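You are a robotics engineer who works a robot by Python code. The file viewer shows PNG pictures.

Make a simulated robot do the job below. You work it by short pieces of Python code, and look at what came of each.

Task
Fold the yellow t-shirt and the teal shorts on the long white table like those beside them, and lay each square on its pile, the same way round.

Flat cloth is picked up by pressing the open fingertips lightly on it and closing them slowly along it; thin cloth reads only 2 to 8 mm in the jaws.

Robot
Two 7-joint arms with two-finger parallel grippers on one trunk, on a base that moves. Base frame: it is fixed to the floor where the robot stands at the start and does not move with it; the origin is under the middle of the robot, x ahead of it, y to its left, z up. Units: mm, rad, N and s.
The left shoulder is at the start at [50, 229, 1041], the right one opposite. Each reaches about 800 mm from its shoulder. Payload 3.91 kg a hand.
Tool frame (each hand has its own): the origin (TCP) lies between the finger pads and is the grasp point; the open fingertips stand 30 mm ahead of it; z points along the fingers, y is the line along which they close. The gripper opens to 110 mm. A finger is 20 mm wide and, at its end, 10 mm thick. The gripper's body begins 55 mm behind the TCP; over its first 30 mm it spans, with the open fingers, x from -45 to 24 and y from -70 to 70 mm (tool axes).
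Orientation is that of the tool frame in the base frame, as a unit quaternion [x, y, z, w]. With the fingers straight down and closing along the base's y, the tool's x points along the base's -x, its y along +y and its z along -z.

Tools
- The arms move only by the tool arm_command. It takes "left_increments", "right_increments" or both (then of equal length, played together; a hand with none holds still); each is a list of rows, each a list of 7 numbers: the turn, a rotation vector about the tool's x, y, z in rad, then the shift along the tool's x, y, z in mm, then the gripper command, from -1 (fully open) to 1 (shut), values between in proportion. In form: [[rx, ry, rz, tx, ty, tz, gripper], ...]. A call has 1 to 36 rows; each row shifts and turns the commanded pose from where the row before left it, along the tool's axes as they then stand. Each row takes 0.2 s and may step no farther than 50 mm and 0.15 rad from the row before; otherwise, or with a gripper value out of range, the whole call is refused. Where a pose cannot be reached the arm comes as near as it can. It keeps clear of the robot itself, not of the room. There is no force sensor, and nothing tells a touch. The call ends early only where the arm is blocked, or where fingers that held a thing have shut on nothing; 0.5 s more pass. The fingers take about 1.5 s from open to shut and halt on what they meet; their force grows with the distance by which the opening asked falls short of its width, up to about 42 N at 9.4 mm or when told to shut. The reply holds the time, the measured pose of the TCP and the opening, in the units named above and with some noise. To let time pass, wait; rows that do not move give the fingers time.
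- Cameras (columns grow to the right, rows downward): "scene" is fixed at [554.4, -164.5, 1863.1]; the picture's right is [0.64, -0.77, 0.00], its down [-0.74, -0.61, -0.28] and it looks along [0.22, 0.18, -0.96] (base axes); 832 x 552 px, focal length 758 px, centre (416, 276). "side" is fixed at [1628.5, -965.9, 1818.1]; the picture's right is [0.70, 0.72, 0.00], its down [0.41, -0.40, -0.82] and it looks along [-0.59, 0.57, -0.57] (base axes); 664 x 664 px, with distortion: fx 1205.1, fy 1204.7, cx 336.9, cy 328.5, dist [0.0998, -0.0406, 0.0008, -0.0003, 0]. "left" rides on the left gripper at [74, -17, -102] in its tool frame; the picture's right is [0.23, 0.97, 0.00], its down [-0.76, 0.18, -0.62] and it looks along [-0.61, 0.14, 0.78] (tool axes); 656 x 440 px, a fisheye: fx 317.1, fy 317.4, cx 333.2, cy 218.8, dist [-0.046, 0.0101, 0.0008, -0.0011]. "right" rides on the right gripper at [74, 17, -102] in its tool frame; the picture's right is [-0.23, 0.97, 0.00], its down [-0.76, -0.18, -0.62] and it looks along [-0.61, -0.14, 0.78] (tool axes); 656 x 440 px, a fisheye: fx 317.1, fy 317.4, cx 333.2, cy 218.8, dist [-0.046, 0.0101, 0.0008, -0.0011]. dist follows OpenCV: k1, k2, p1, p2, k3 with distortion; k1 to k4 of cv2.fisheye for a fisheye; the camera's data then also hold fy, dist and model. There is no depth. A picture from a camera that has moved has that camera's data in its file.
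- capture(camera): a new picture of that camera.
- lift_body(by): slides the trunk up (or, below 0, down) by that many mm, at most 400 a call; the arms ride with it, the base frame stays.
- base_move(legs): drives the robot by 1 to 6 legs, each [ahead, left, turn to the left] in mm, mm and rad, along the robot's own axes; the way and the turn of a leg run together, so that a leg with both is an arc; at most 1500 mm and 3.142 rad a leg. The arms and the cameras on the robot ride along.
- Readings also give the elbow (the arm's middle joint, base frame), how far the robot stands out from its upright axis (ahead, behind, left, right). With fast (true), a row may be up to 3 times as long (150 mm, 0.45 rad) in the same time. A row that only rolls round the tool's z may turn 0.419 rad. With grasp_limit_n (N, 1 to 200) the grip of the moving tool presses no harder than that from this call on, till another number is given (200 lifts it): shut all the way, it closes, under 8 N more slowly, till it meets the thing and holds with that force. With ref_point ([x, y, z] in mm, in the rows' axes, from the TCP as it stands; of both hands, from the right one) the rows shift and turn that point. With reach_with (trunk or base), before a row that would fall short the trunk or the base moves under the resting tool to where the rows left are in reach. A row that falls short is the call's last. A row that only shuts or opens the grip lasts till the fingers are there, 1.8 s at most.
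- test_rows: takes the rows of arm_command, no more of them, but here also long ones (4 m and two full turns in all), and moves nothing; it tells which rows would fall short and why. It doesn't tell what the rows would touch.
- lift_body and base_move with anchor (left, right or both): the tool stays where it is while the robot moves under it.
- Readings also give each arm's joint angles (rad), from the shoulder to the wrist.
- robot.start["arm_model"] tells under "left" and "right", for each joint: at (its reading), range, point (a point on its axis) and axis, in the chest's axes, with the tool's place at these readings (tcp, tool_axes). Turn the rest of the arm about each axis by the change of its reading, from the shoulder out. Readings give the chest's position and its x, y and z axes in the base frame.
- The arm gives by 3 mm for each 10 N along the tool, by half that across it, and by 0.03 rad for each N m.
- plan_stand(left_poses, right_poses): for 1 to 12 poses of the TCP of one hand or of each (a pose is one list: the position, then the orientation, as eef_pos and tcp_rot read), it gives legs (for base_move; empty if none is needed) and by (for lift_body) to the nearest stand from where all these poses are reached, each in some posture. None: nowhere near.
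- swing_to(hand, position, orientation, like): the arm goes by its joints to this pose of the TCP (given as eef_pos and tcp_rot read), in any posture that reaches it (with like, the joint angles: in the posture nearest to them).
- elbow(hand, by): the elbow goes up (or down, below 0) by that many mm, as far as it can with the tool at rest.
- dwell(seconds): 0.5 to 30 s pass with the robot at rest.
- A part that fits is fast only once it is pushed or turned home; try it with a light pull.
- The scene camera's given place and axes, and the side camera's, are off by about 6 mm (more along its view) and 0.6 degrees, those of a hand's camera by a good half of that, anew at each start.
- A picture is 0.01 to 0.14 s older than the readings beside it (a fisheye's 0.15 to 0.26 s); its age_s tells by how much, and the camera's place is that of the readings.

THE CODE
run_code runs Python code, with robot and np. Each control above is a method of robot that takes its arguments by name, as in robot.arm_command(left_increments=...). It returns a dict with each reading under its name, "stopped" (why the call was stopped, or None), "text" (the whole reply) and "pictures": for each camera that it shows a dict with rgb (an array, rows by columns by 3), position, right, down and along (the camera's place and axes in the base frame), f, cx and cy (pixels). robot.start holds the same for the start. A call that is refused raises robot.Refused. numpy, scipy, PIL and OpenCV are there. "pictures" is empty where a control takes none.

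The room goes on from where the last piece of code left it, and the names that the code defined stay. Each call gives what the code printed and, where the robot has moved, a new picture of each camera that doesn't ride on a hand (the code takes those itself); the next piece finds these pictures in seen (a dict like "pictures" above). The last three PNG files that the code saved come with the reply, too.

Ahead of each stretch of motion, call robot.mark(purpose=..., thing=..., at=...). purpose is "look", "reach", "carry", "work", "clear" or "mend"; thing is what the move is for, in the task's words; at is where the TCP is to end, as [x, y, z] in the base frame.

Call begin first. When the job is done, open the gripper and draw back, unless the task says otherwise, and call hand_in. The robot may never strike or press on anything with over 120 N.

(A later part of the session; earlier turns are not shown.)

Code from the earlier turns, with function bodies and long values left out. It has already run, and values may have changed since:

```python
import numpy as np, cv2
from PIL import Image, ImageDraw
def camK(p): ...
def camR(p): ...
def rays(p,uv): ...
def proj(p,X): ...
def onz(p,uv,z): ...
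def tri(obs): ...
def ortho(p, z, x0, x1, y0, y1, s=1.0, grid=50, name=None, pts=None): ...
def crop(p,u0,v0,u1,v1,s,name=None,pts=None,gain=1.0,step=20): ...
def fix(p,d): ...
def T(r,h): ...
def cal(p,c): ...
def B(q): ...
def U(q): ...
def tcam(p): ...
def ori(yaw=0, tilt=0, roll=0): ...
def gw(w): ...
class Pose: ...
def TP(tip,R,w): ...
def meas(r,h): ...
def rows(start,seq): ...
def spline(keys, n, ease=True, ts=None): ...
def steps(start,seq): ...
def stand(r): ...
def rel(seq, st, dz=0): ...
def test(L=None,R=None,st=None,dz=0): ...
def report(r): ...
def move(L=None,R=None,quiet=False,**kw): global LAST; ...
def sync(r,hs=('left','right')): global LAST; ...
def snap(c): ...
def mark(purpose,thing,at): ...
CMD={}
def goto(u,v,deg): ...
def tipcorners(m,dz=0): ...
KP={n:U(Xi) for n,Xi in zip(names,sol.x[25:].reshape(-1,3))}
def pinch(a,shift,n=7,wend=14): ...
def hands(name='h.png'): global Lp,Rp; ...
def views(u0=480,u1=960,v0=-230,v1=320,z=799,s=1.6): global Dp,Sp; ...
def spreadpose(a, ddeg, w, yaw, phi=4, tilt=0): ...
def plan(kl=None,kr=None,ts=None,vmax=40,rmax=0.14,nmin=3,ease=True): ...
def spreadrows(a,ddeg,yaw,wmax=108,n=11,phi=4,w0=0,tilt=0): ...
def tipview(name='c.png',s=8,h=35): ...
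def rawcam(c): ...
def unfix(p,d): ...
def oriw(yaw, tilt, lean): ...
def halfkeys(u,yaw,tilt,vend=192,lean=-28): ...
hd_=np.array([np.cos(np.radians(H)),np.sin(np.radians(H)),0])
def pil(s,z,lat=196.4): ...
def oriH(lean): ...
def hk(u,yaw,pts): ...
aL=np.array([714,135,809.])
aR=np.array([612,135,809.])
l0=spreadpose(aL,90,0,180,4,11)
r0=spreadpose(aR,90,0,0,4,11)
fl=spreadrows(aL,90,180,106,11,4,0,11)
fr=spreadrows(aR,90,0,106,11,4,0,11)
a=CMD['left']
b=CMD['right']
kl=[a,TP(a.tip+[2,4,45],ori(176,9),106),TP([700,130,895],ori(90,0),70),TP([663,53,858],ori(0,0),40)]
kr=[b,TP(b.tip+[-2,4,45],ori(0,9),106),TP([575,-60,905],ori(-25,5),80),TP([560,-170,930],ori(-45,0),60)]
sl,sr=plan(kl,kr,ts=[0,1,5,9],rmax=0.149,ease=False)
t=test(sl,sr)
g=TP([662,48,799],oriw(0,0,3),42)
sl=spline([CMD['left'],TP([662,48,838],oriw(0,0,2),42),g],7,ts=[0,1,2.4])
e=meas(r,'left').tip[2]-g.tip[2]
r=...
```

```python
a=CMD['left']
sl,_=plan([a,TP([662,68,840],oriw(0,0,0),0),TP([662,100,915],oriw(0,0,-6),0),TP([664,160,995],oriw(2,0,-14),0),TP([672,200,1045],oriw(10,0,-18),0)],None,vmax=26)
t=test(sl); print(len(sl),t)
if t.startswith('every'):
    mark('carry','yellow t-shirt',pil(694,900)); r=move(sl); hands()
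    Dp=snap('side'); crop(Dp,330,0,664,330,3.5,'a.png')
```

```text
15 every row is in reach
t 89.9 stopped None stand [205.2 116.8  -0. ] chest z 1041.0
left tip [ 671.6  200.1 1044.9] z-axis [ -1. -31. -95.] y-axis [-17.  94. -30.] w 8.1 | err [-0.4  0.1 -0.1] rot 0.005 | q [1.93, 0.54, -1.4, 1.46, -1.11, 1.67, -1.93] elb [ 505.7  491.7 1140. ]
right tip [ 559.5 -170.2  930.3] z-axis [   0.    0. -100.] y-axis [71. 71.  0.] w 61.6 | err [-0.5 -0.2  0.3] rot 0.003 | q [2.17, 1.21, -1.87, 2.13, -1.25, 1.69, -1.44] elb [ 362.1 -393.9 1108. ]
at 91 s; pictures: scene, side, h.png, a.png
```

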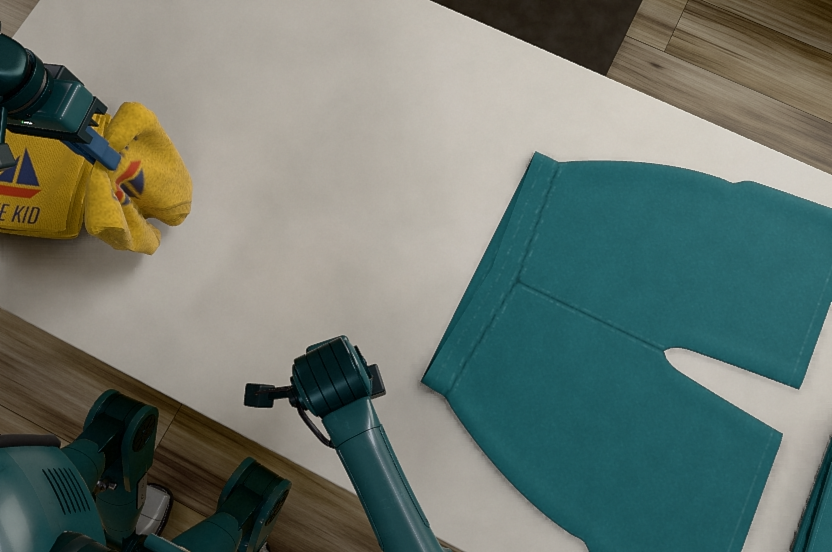

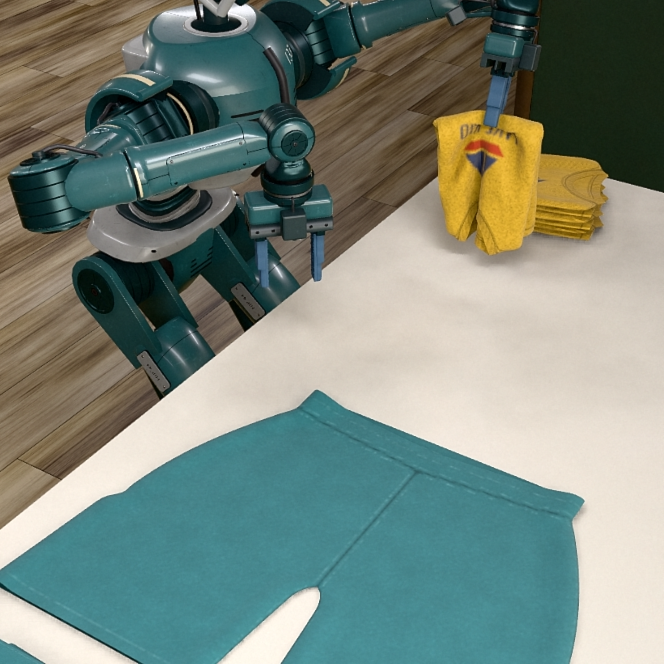

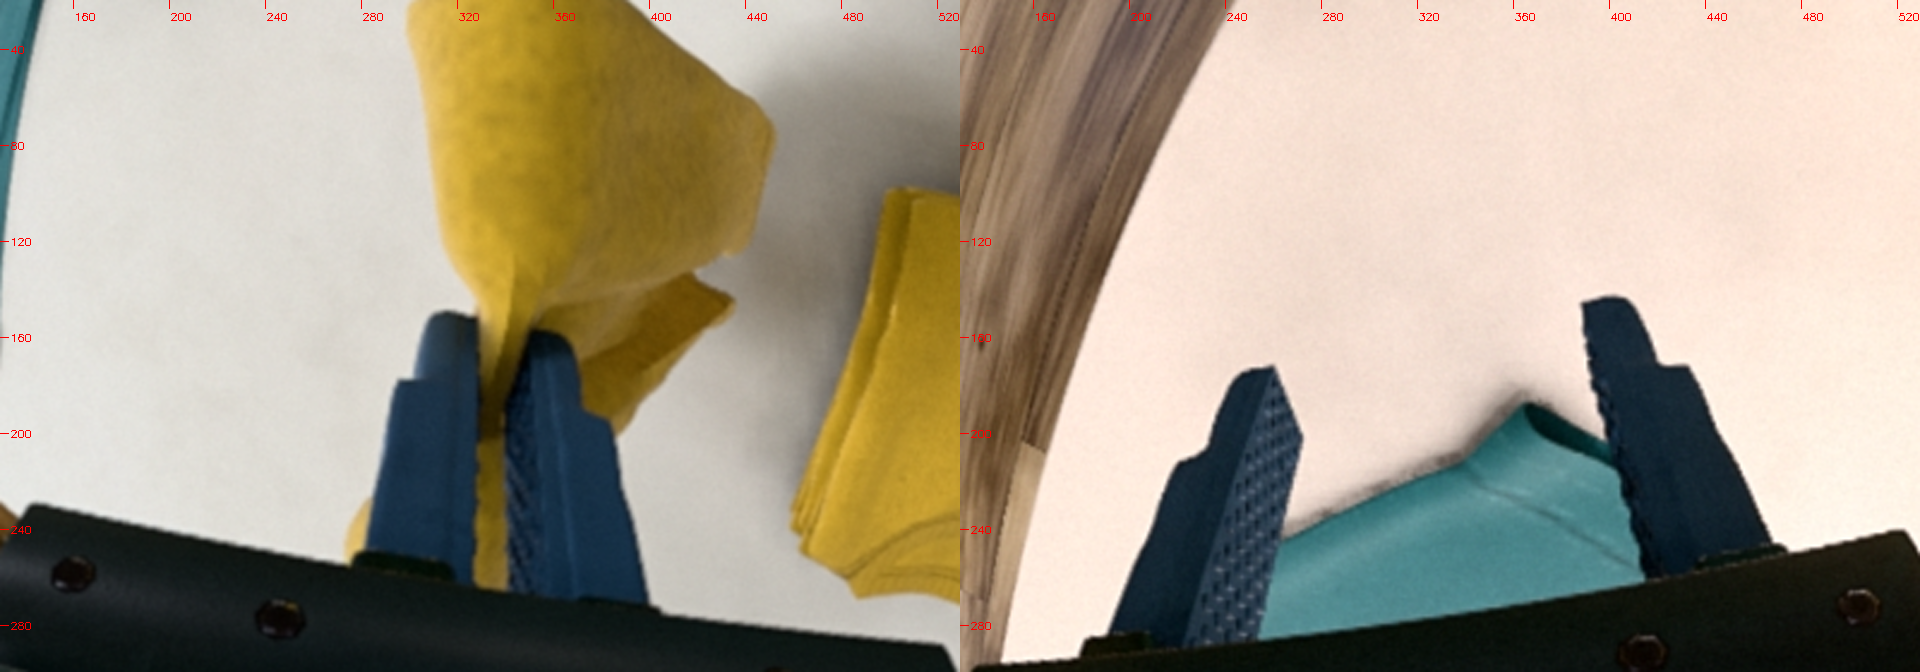

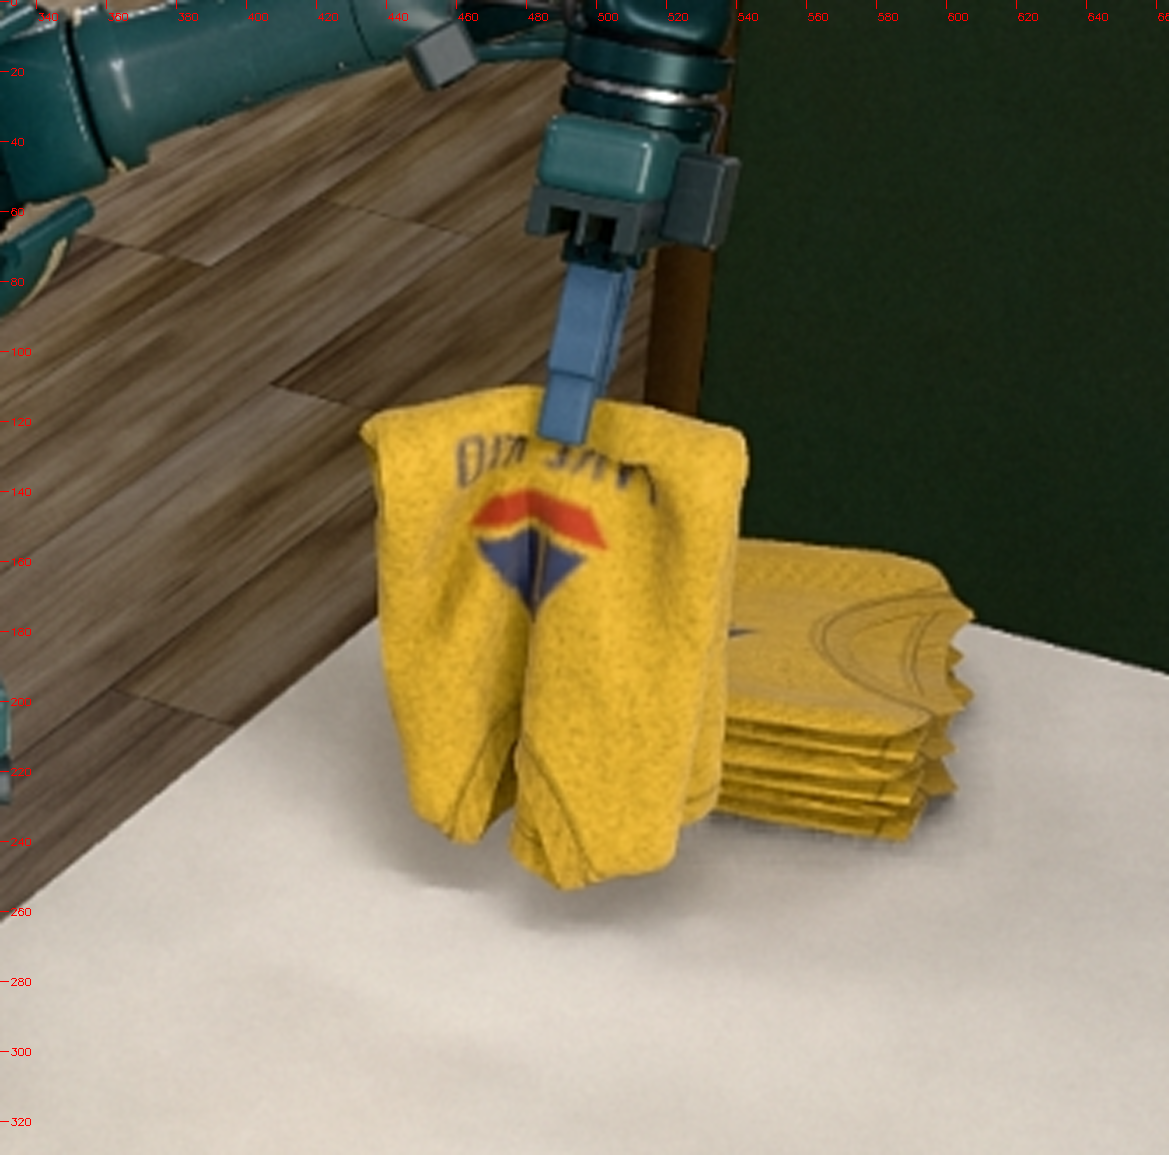

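```python
Sp=snap('scene'); Rp=snap('right'); crop(Sp,40,80,230,270,6,'a.png',gain=1.3)
Image.fromarray(np.hstack([Lp['rgb'],Rp['rgb']])).resize((1968,660),Image.LANCZOS).save('c.png')
for nm,s_,d_ in [('near tip',(158,238),(462,240)),('far tip',(172,225),(492,253)),('far shoulder',(191,205),(522,245)),('near shoulder',(150,254),(447,233))]:
    print(nm,*tri([(Sp,s_),(Dp,d_)]))
```

```text
near tip [645.8 192.  843.9] [np.float64(1.9), np.float64(1.9)]
far tip [683.7 203.  821.7] [np.float64(9.0), np.float64(9.0)]
far shoulder [726.7 189.8 851.3] [np.float64(21.0), np.float64(21.0)]
near shoulder [620.4 186.8 850.9] [np.float64(1.0), np.float64(1.0)]
at 92 s; pictures: a.png, c.png
```

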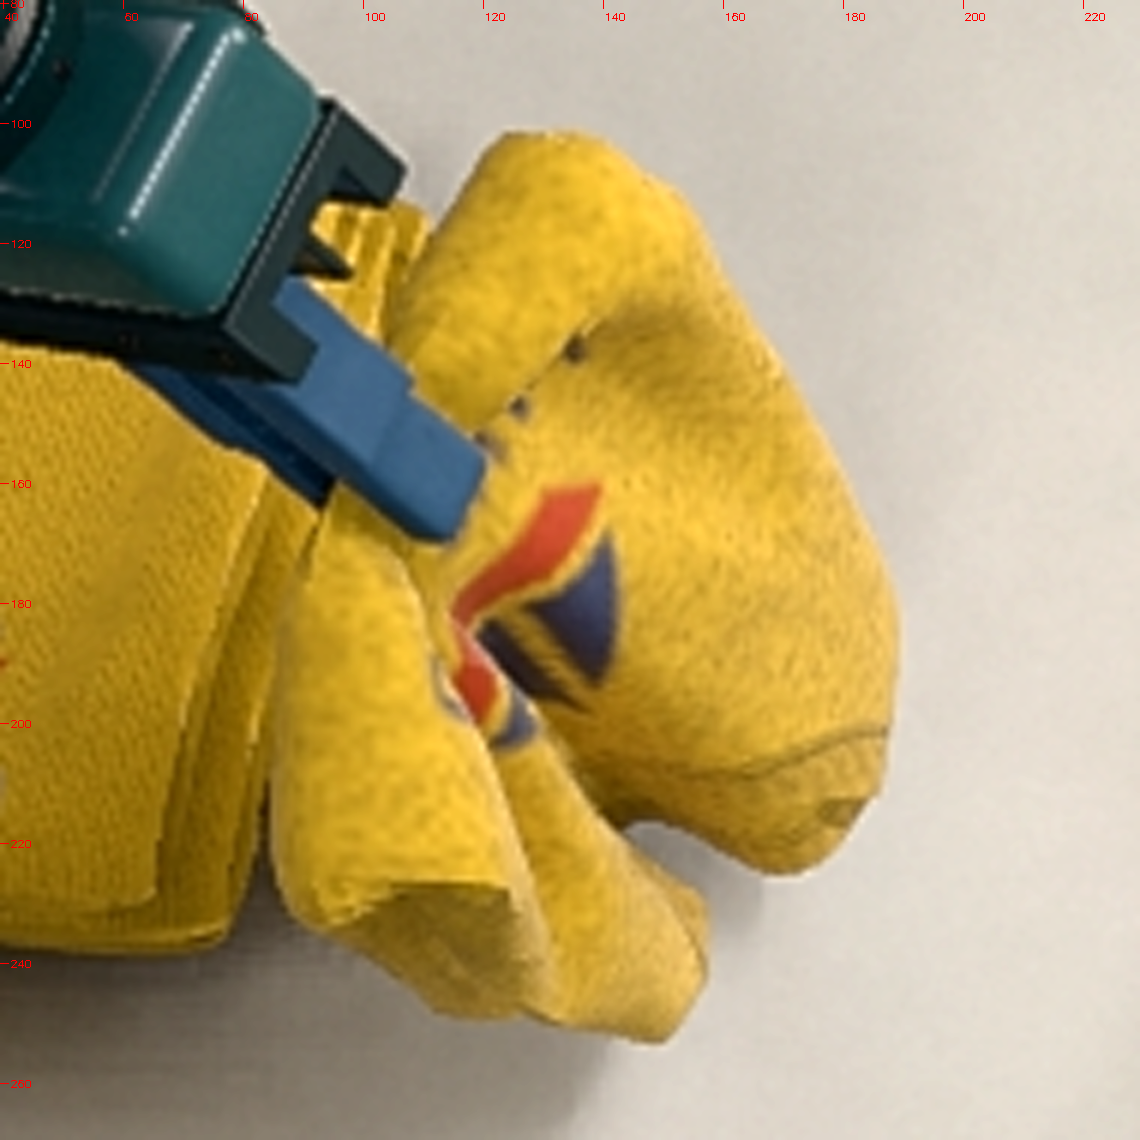

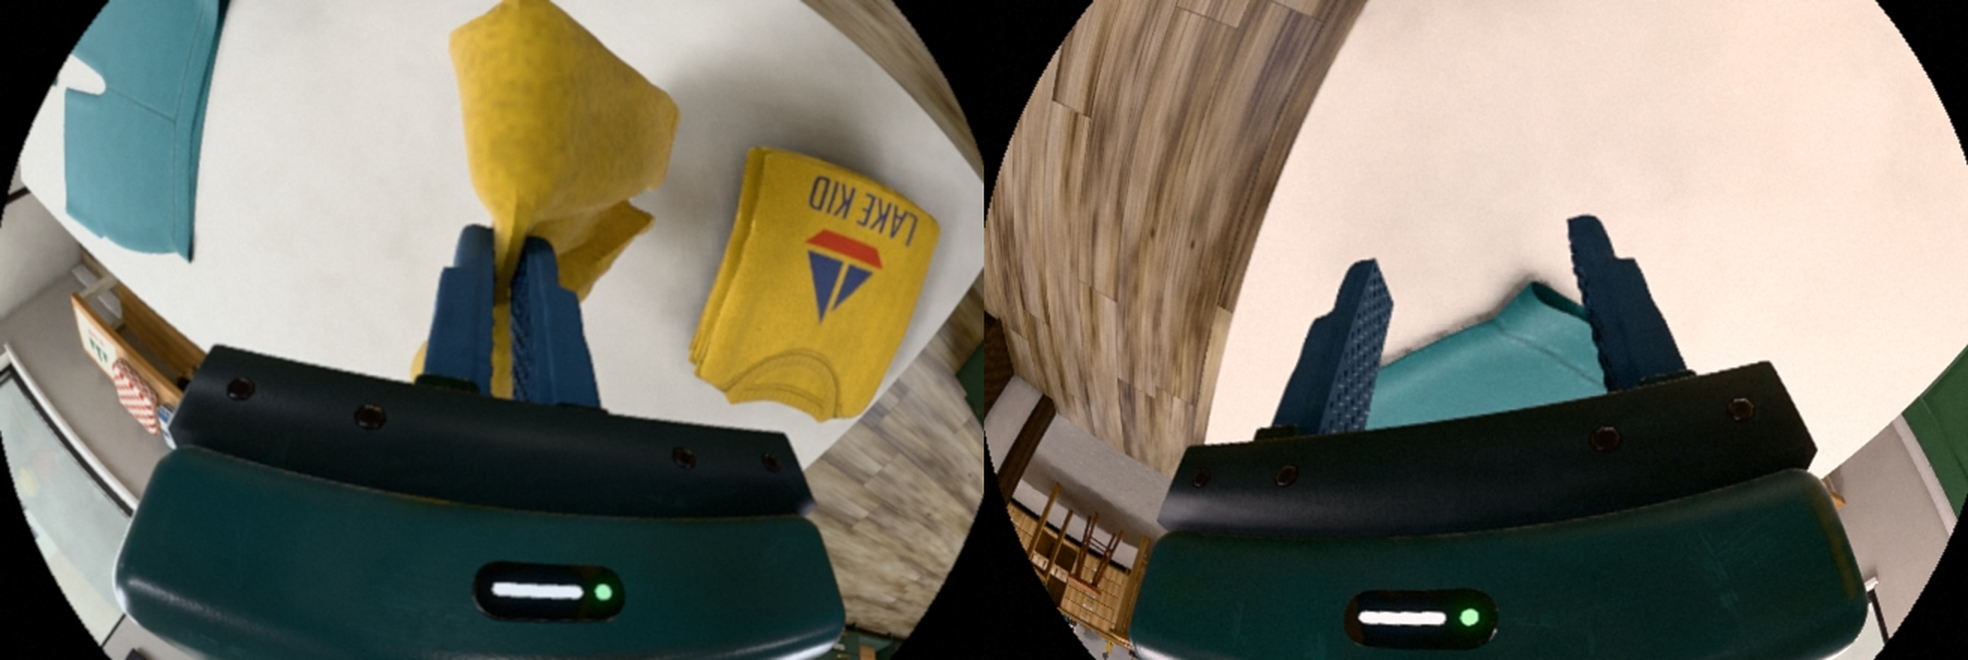

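```python
a=CMD['left']
sl,_=plan([a,TP([735,290,1088],ori(45,0,-20),0),TP([805,420,1090],ori(88,0,-23),0),TP(pil(945,1068),oriH(25),0)],None,vmax=30,rmax=0.12)
lay=[TP(pil(945,1068),oriH(25),0),TP(pil(900,1046),oriH(26),0),TP(pil(830,1032),oriH(28),0),TP(pil(765,990),oriH(30),0),TP(pil(718,925),oriH(32),0),TP(pil(696,876),oriH(33),0)]
t=test(sl+lay[1:]); print(len(sl),t)
if t.startswith('every'):
    r=move(sl); hands()
    Dp=snap('side'); crop(Dp,400,0,664,270,4,'a.png')
```

```text
19 every row is in reach
t 96.2 stopped None stand [205.2 116.8  -0. ] chest z 1040.9
left tip [ 830.4  491.9 1067.2] z-axis [ 40.  14. -91.] y-axis [-86. -30. -42.] w 7.8 | err [ 0.  -0.  -0.8] rot 0.003 | q [2.06, 0.7, -1.71, 1.01, -1.6, 1.57, -0.96] elb [ 470.   532.1 1157.9]
right tip [ 559.5 -170.3  930.3] z-axis [   0.   -0. -100.] y-axis [71. 71.  0.] w 61.6 | err [-0.5 -0.3  0.3] rot 0.003 | q [2.17, 1.21, -1.87, 2.13, -1.25, 1.69, -1.44] elb [ 362.1 -393.9 1108. ]
at 97 s; pictures: scene, side, h.png, a.png
```

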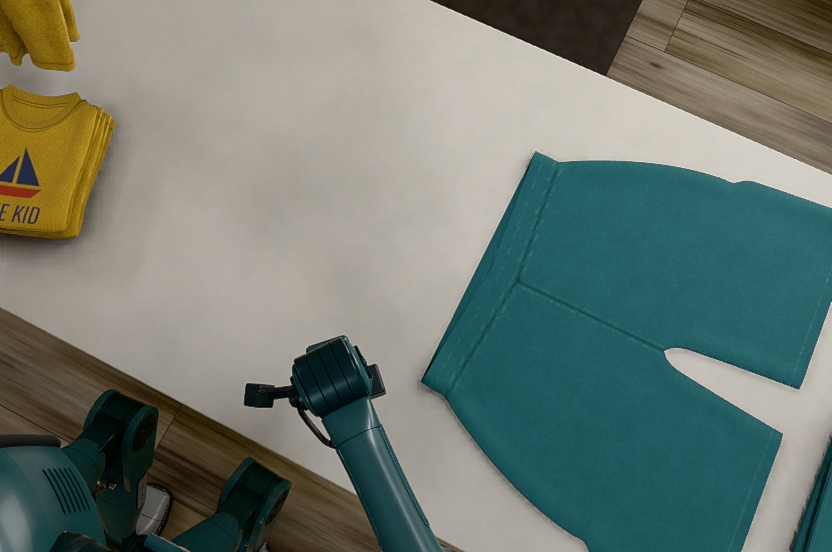

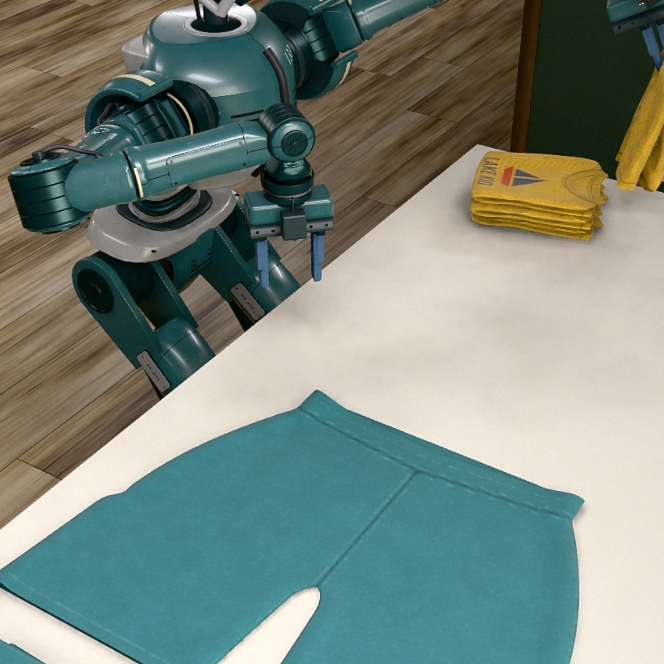

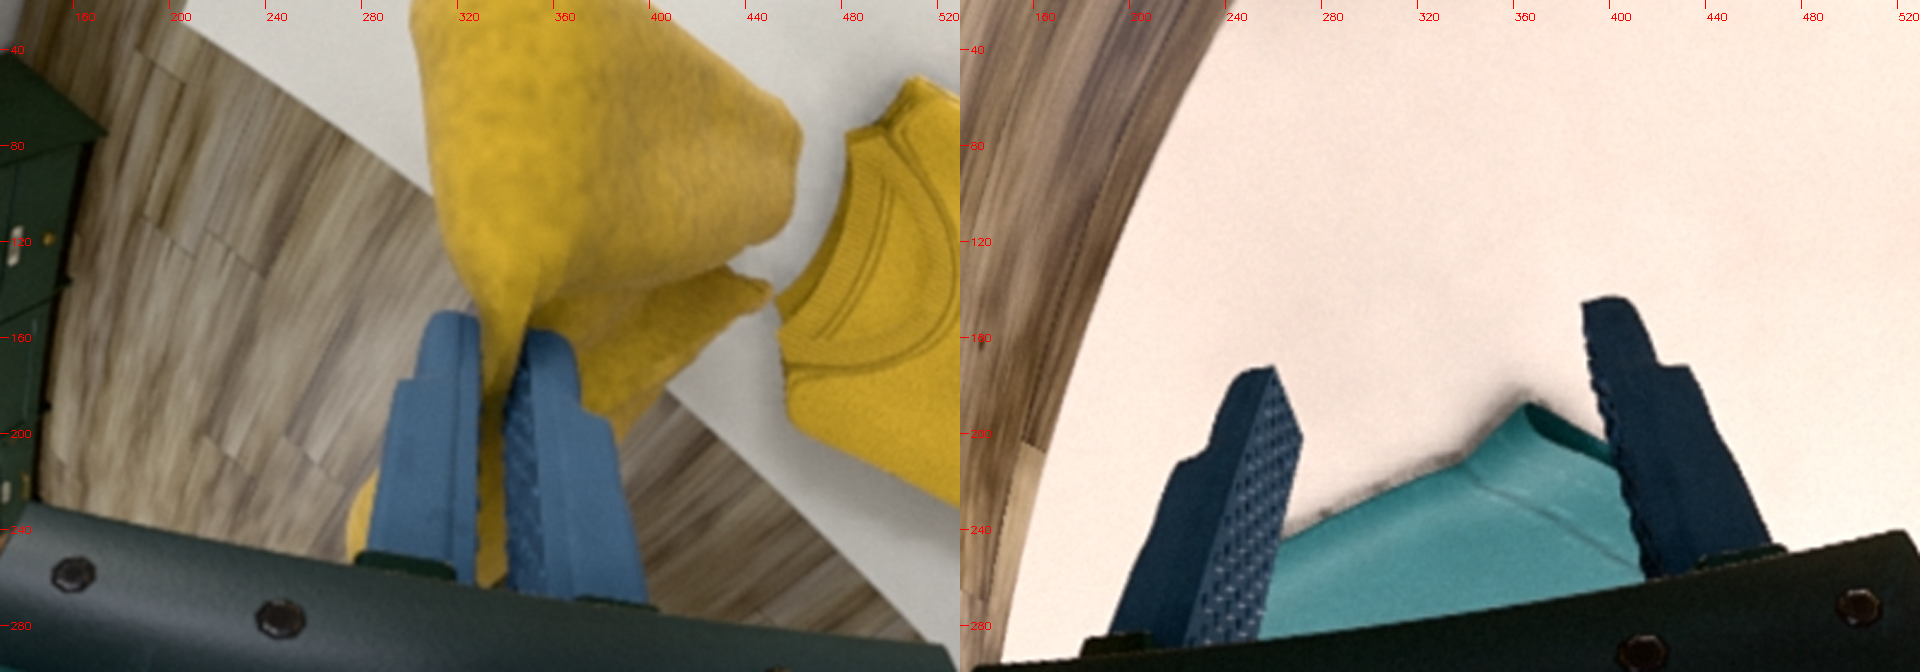

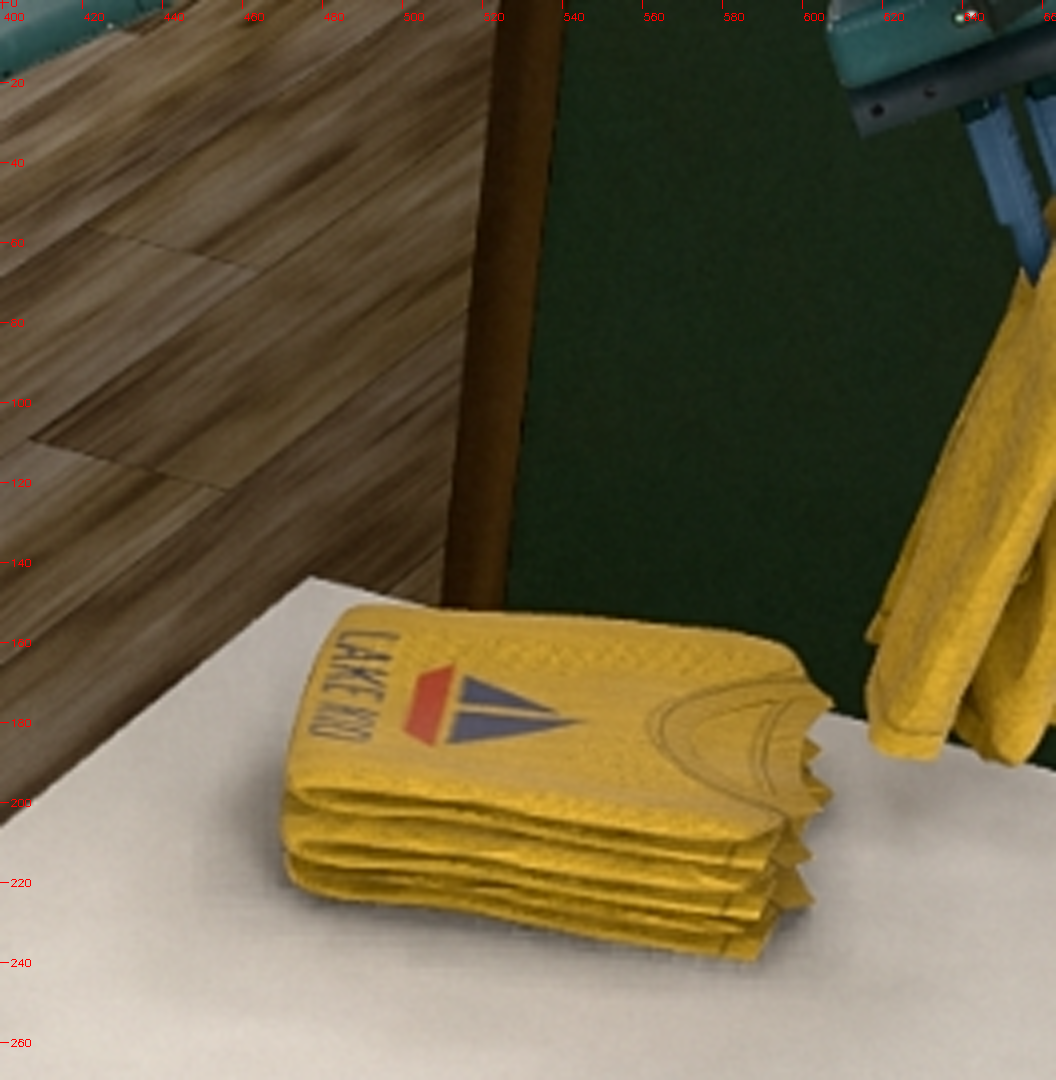

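```python
a=CMD['left']
sl,_=plan([a,TP(pil(934,1042),oriH(26),0),TP(pil(880,1030),oriH(27),0),TP(pil(820,1010),oriH(29),0),TP(pil(765,972),oriH(31),0),TP(pil(724,920),oriH(33),0),TP(pil(704,888),oriH(34),0)],None,vmax=22)
t=test(sl+[TP(pil(688,872),oriH(34),0)]); print(len(sl),t)
if t.startswith('every'):
    r=move(sl); hands()
    Dp=snap('side'); Sp=snap('scene'); Image.fromarray(np.hstack([crop(Dp,430,60,664,270,4),crop(Sp,0,50,160,260,4,gain=1.2)])).save('a.png')
```

```text
19 left hand would fall short: row 20 (row 20: joint 4 at its end (1 is at the shoulder); short by 6.0 mm and 0.0 rad; the last pose is in reach with the trunk moved by -50.0 mm; with reach_with the robot looks for a place from which the rows are in reach)
at 99 s; pictures: scene, side
```

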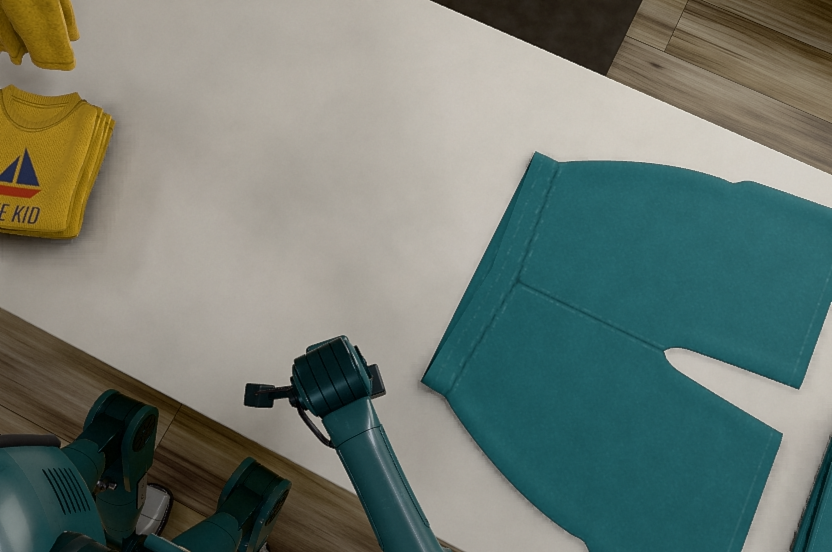

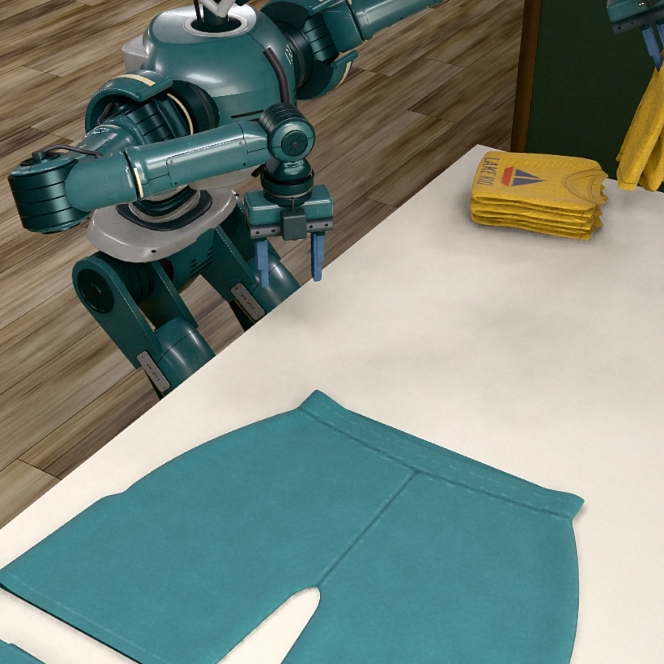

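```python
a=CMD['left']
sl,_=plan([a,TP(pil(934,1042),oriH(26),0),TP(pil(880,1030),oriH(27),0),TP(pil(820,1010),oriH(28),0),TP(pil(765,972),oriH(29),0),TP(pil(724,920),oriH(29),0),TP(pil(704,888),oriH(29),0)],None,vmax=22)
t=test(sl+[TP(pil(688,872),oriH(29),0)]); print(len(sl),t)
def pileview(name='a.png'):
    global Sp,Dp
    Dp=snap('side'); Sp=snap('scene'); Image.fromarray(np.hstack([crop(Dp,430,60,664,270,4.4),crop(Sp,0,50,160,260,4.4,gain=1.2)])).save(name)
if t.startswith('every'):
    r=move(sl); hands(); pileview()
```

```text
19 every row is in reach
t 103.4 stopped None stand [205.2 116.8  -0. ] chest z 1041.5
left tip [602.2 413.7 887.7] z-axis [ 46.  15. -88.] y-axis [-83. -28. -48.] w 7.8 | err [-0.2 -0.1 -0.3] rot 0.005 | q [1.99, 1.27, -1.86, 2.4, -1.91, 1.5, -0.12] elb [ 349.4  638.6 1080. ]
right tip [ 559.5 -170.2  930.3] z-axis [   0.    0. -100.] y-axis [71. 71.  0.] w 61.6 | err [-0.5 -0.2  0.3] rot 0.003 | q [2.17, 1.21, -1.87, 2.13, -1.25, 1.69, -1.44] elb [ 362.4 -393.8 1109.1]
at 103 s; pictures: scene, side, h.png, a.png
```

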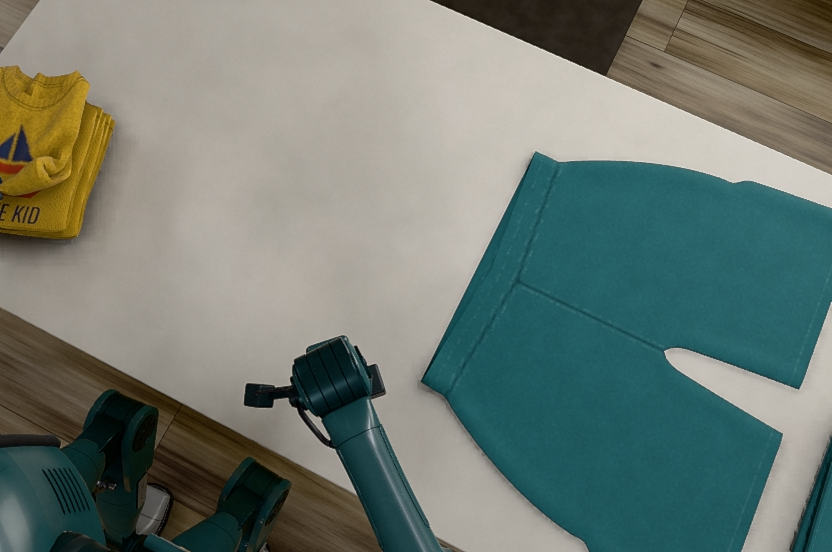

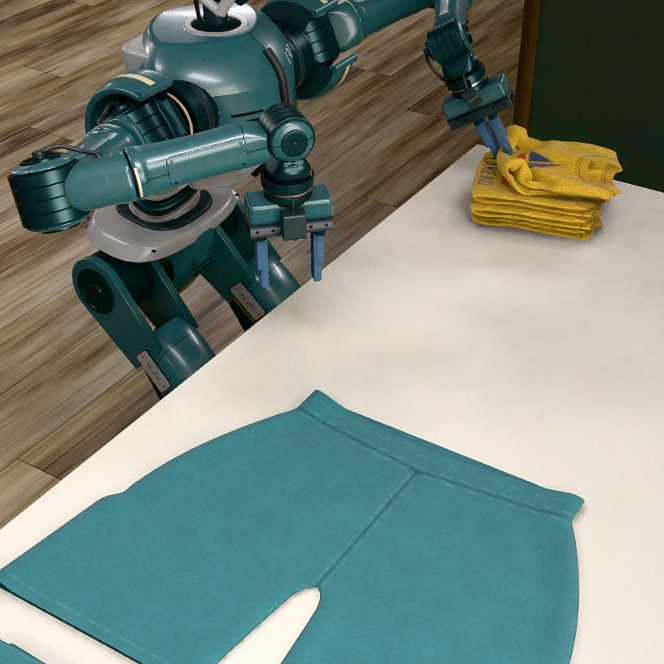

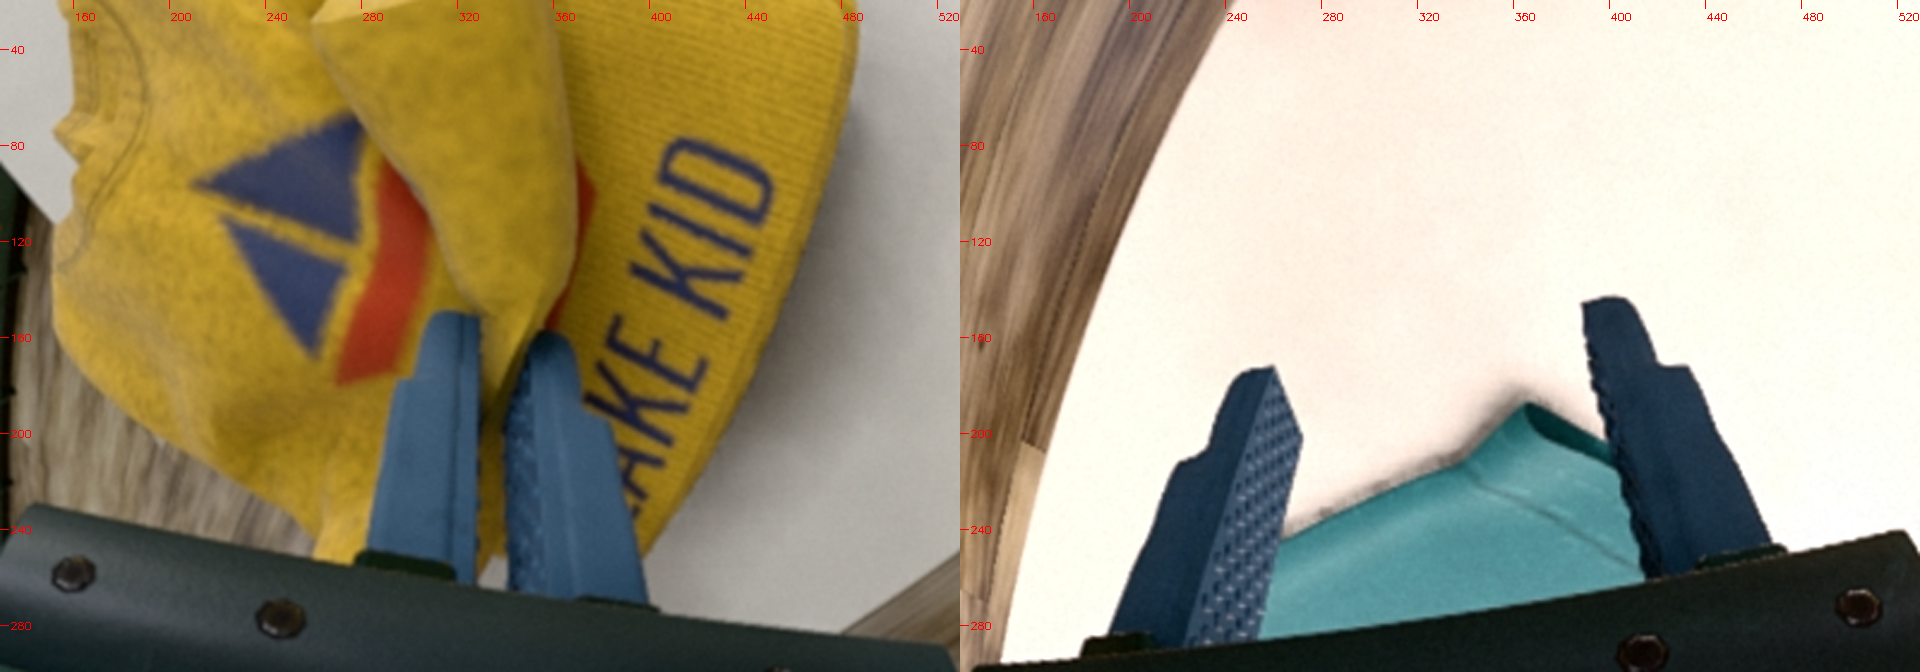

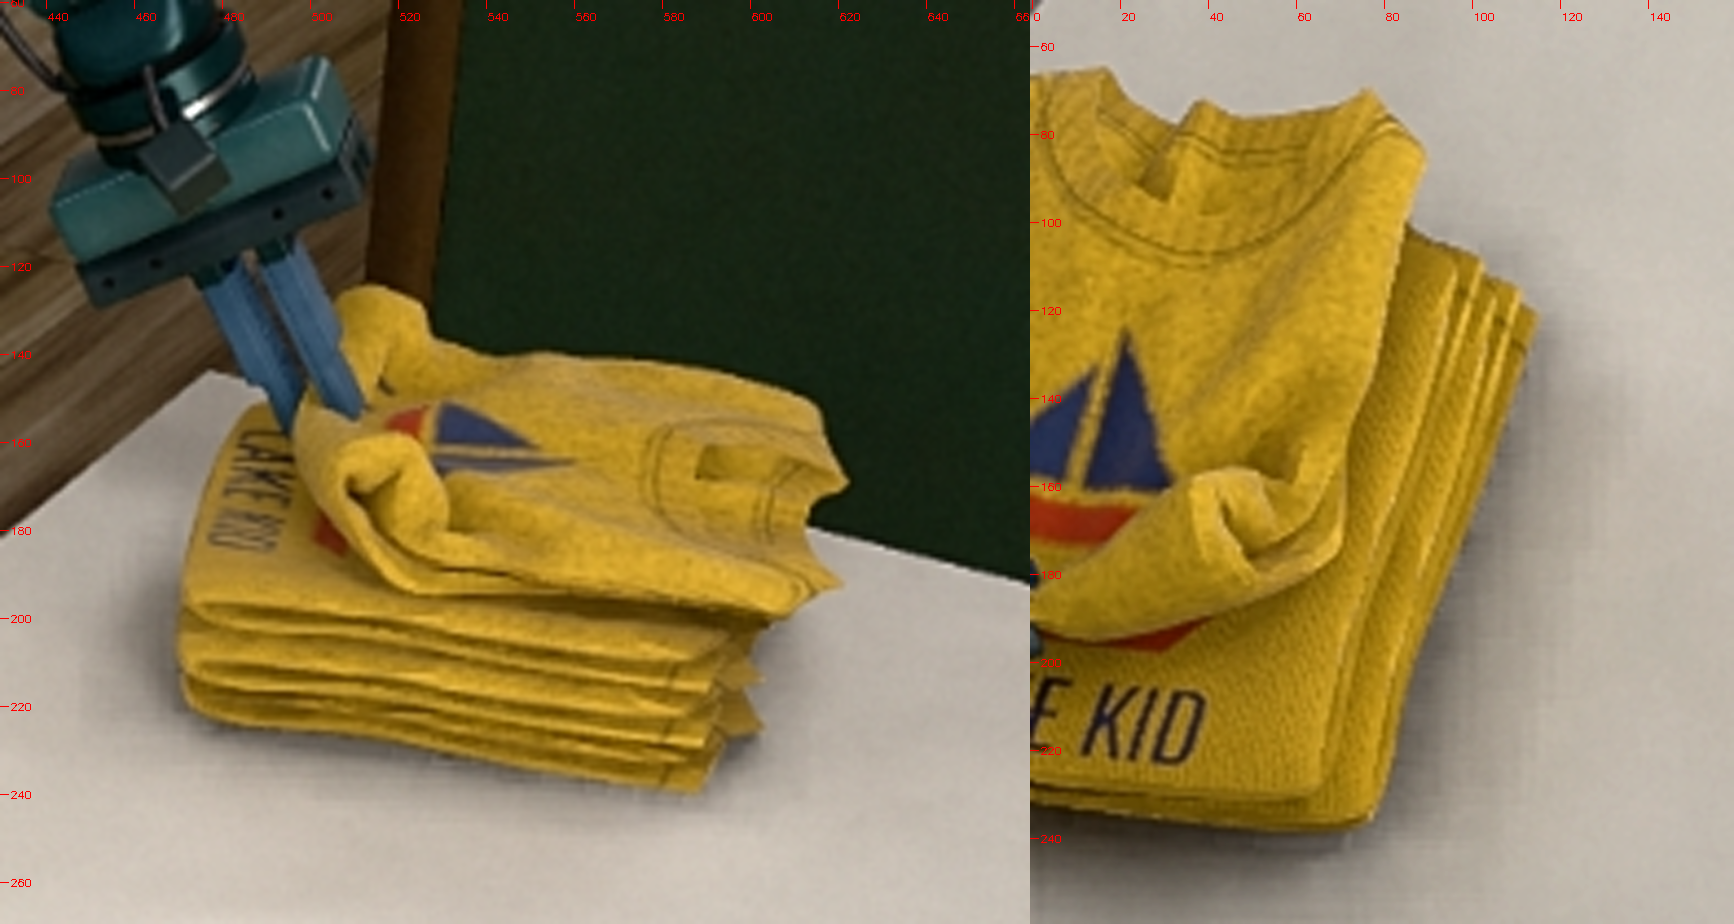

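```python
def SL(X): return np.array([X@hd_, X@np.array([-hd_[1],hd_[0],0]), X[2]])
for nm,s_,d_ in [('tipL',(15.5,65),(622,169)),('tipR',(76.5,70.5),(621,193)),('sail',(21,124),(561,164.5)),('neck',(36,109),(574.5,168)),('shR',(89.5,85),(608,199))]:
    X,e=tri([(Sp,s_),(Dp,d_)]); print(nm,SL(X),e)
for nm,X in [('pile tipL',[755.7,519.9,844.1]),('pile tipR',[788.4,424.3,845.9]),('sail',KP['sailtip']),('neck',[703.1,442,853.4]),('hem',[783.8,378.4,839.2])]: print(nm,SL(np.array(X)))
```

```text
tipL [905.  235.3 865. ] [np.float64(0.4), np.float64(0.4)]
tipR [907.2 142.  867.7] [np.float64(0.2), np.float64(0.2)]
sail [803.9 188.2 884.9] [np.float64(0.1), np.float64(0.1)]
neck [827.3 170.2 890.1] [np.float64(0.3), np.float64(0.3)]
shR [887.4 117.9 866.6] [np.float64(0.2), np.float64(0.2)]
pile tipL [883.4 247.1 844.1]
pile tipR [883.3 146.  845.9]
sail [782.4 191.6 852.6]
neck [808.4 190.4 853.4]
hem [864.1 104.1 839.2]
at 103 s; pictures: none, as the robot has not moved
```

```python
a=CMD['left']
sl=spline([a,TP(pil(682,876,200),oriH(25),0)],5)
o=[Pose(sl[-1].p,sl[-1].R,26)]
cl,_=plan([o[0],TP(pil(664,888,200),oriH(18),26),TP(pil(648,912,200),oriH(10),24),TP(pil(660,960,196),oriH(3),20)],None,vmax=16)
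t=test(sl+o+cl); print(len(cl),t)
if t.startswith('every'):
    r=move(sl,quiet=True); mark('clear','yellow t-shirt',cl[-1].p); r=move(o+cl); hands(); pileview()
```

```text
8 every row is in reach
t 107.2 stopped None stand [205.2 116.8  -0. ] chest z 1041.5
left tip [560.  398.5 960. ] z-axis [   4.    1. -100.] y-axis [-95. -32.  -5.] w 20.0 | err [-0.9 -0.8  0. ] rot 0.007 | q [2.12, 1.17, -1.71, 2.12, -1.24, 1.76, -0.29] elb [ 367.5  625.4 1112.9]
right tip [ 559.4 -170.3  930.3] z-axis [   0.    0. -100.] y-axis [71. 71.  0.] w 61.6 | err [-0.6 -0.3  0.3] rot 0.003 | q [2.17, 1.21, -1.87, 2.13, -1.25, 1.69, -1.44] elb [ 362.4 -393.8 1109.1]
at 107 s; pictures: scene, side, h.png, a.png
```

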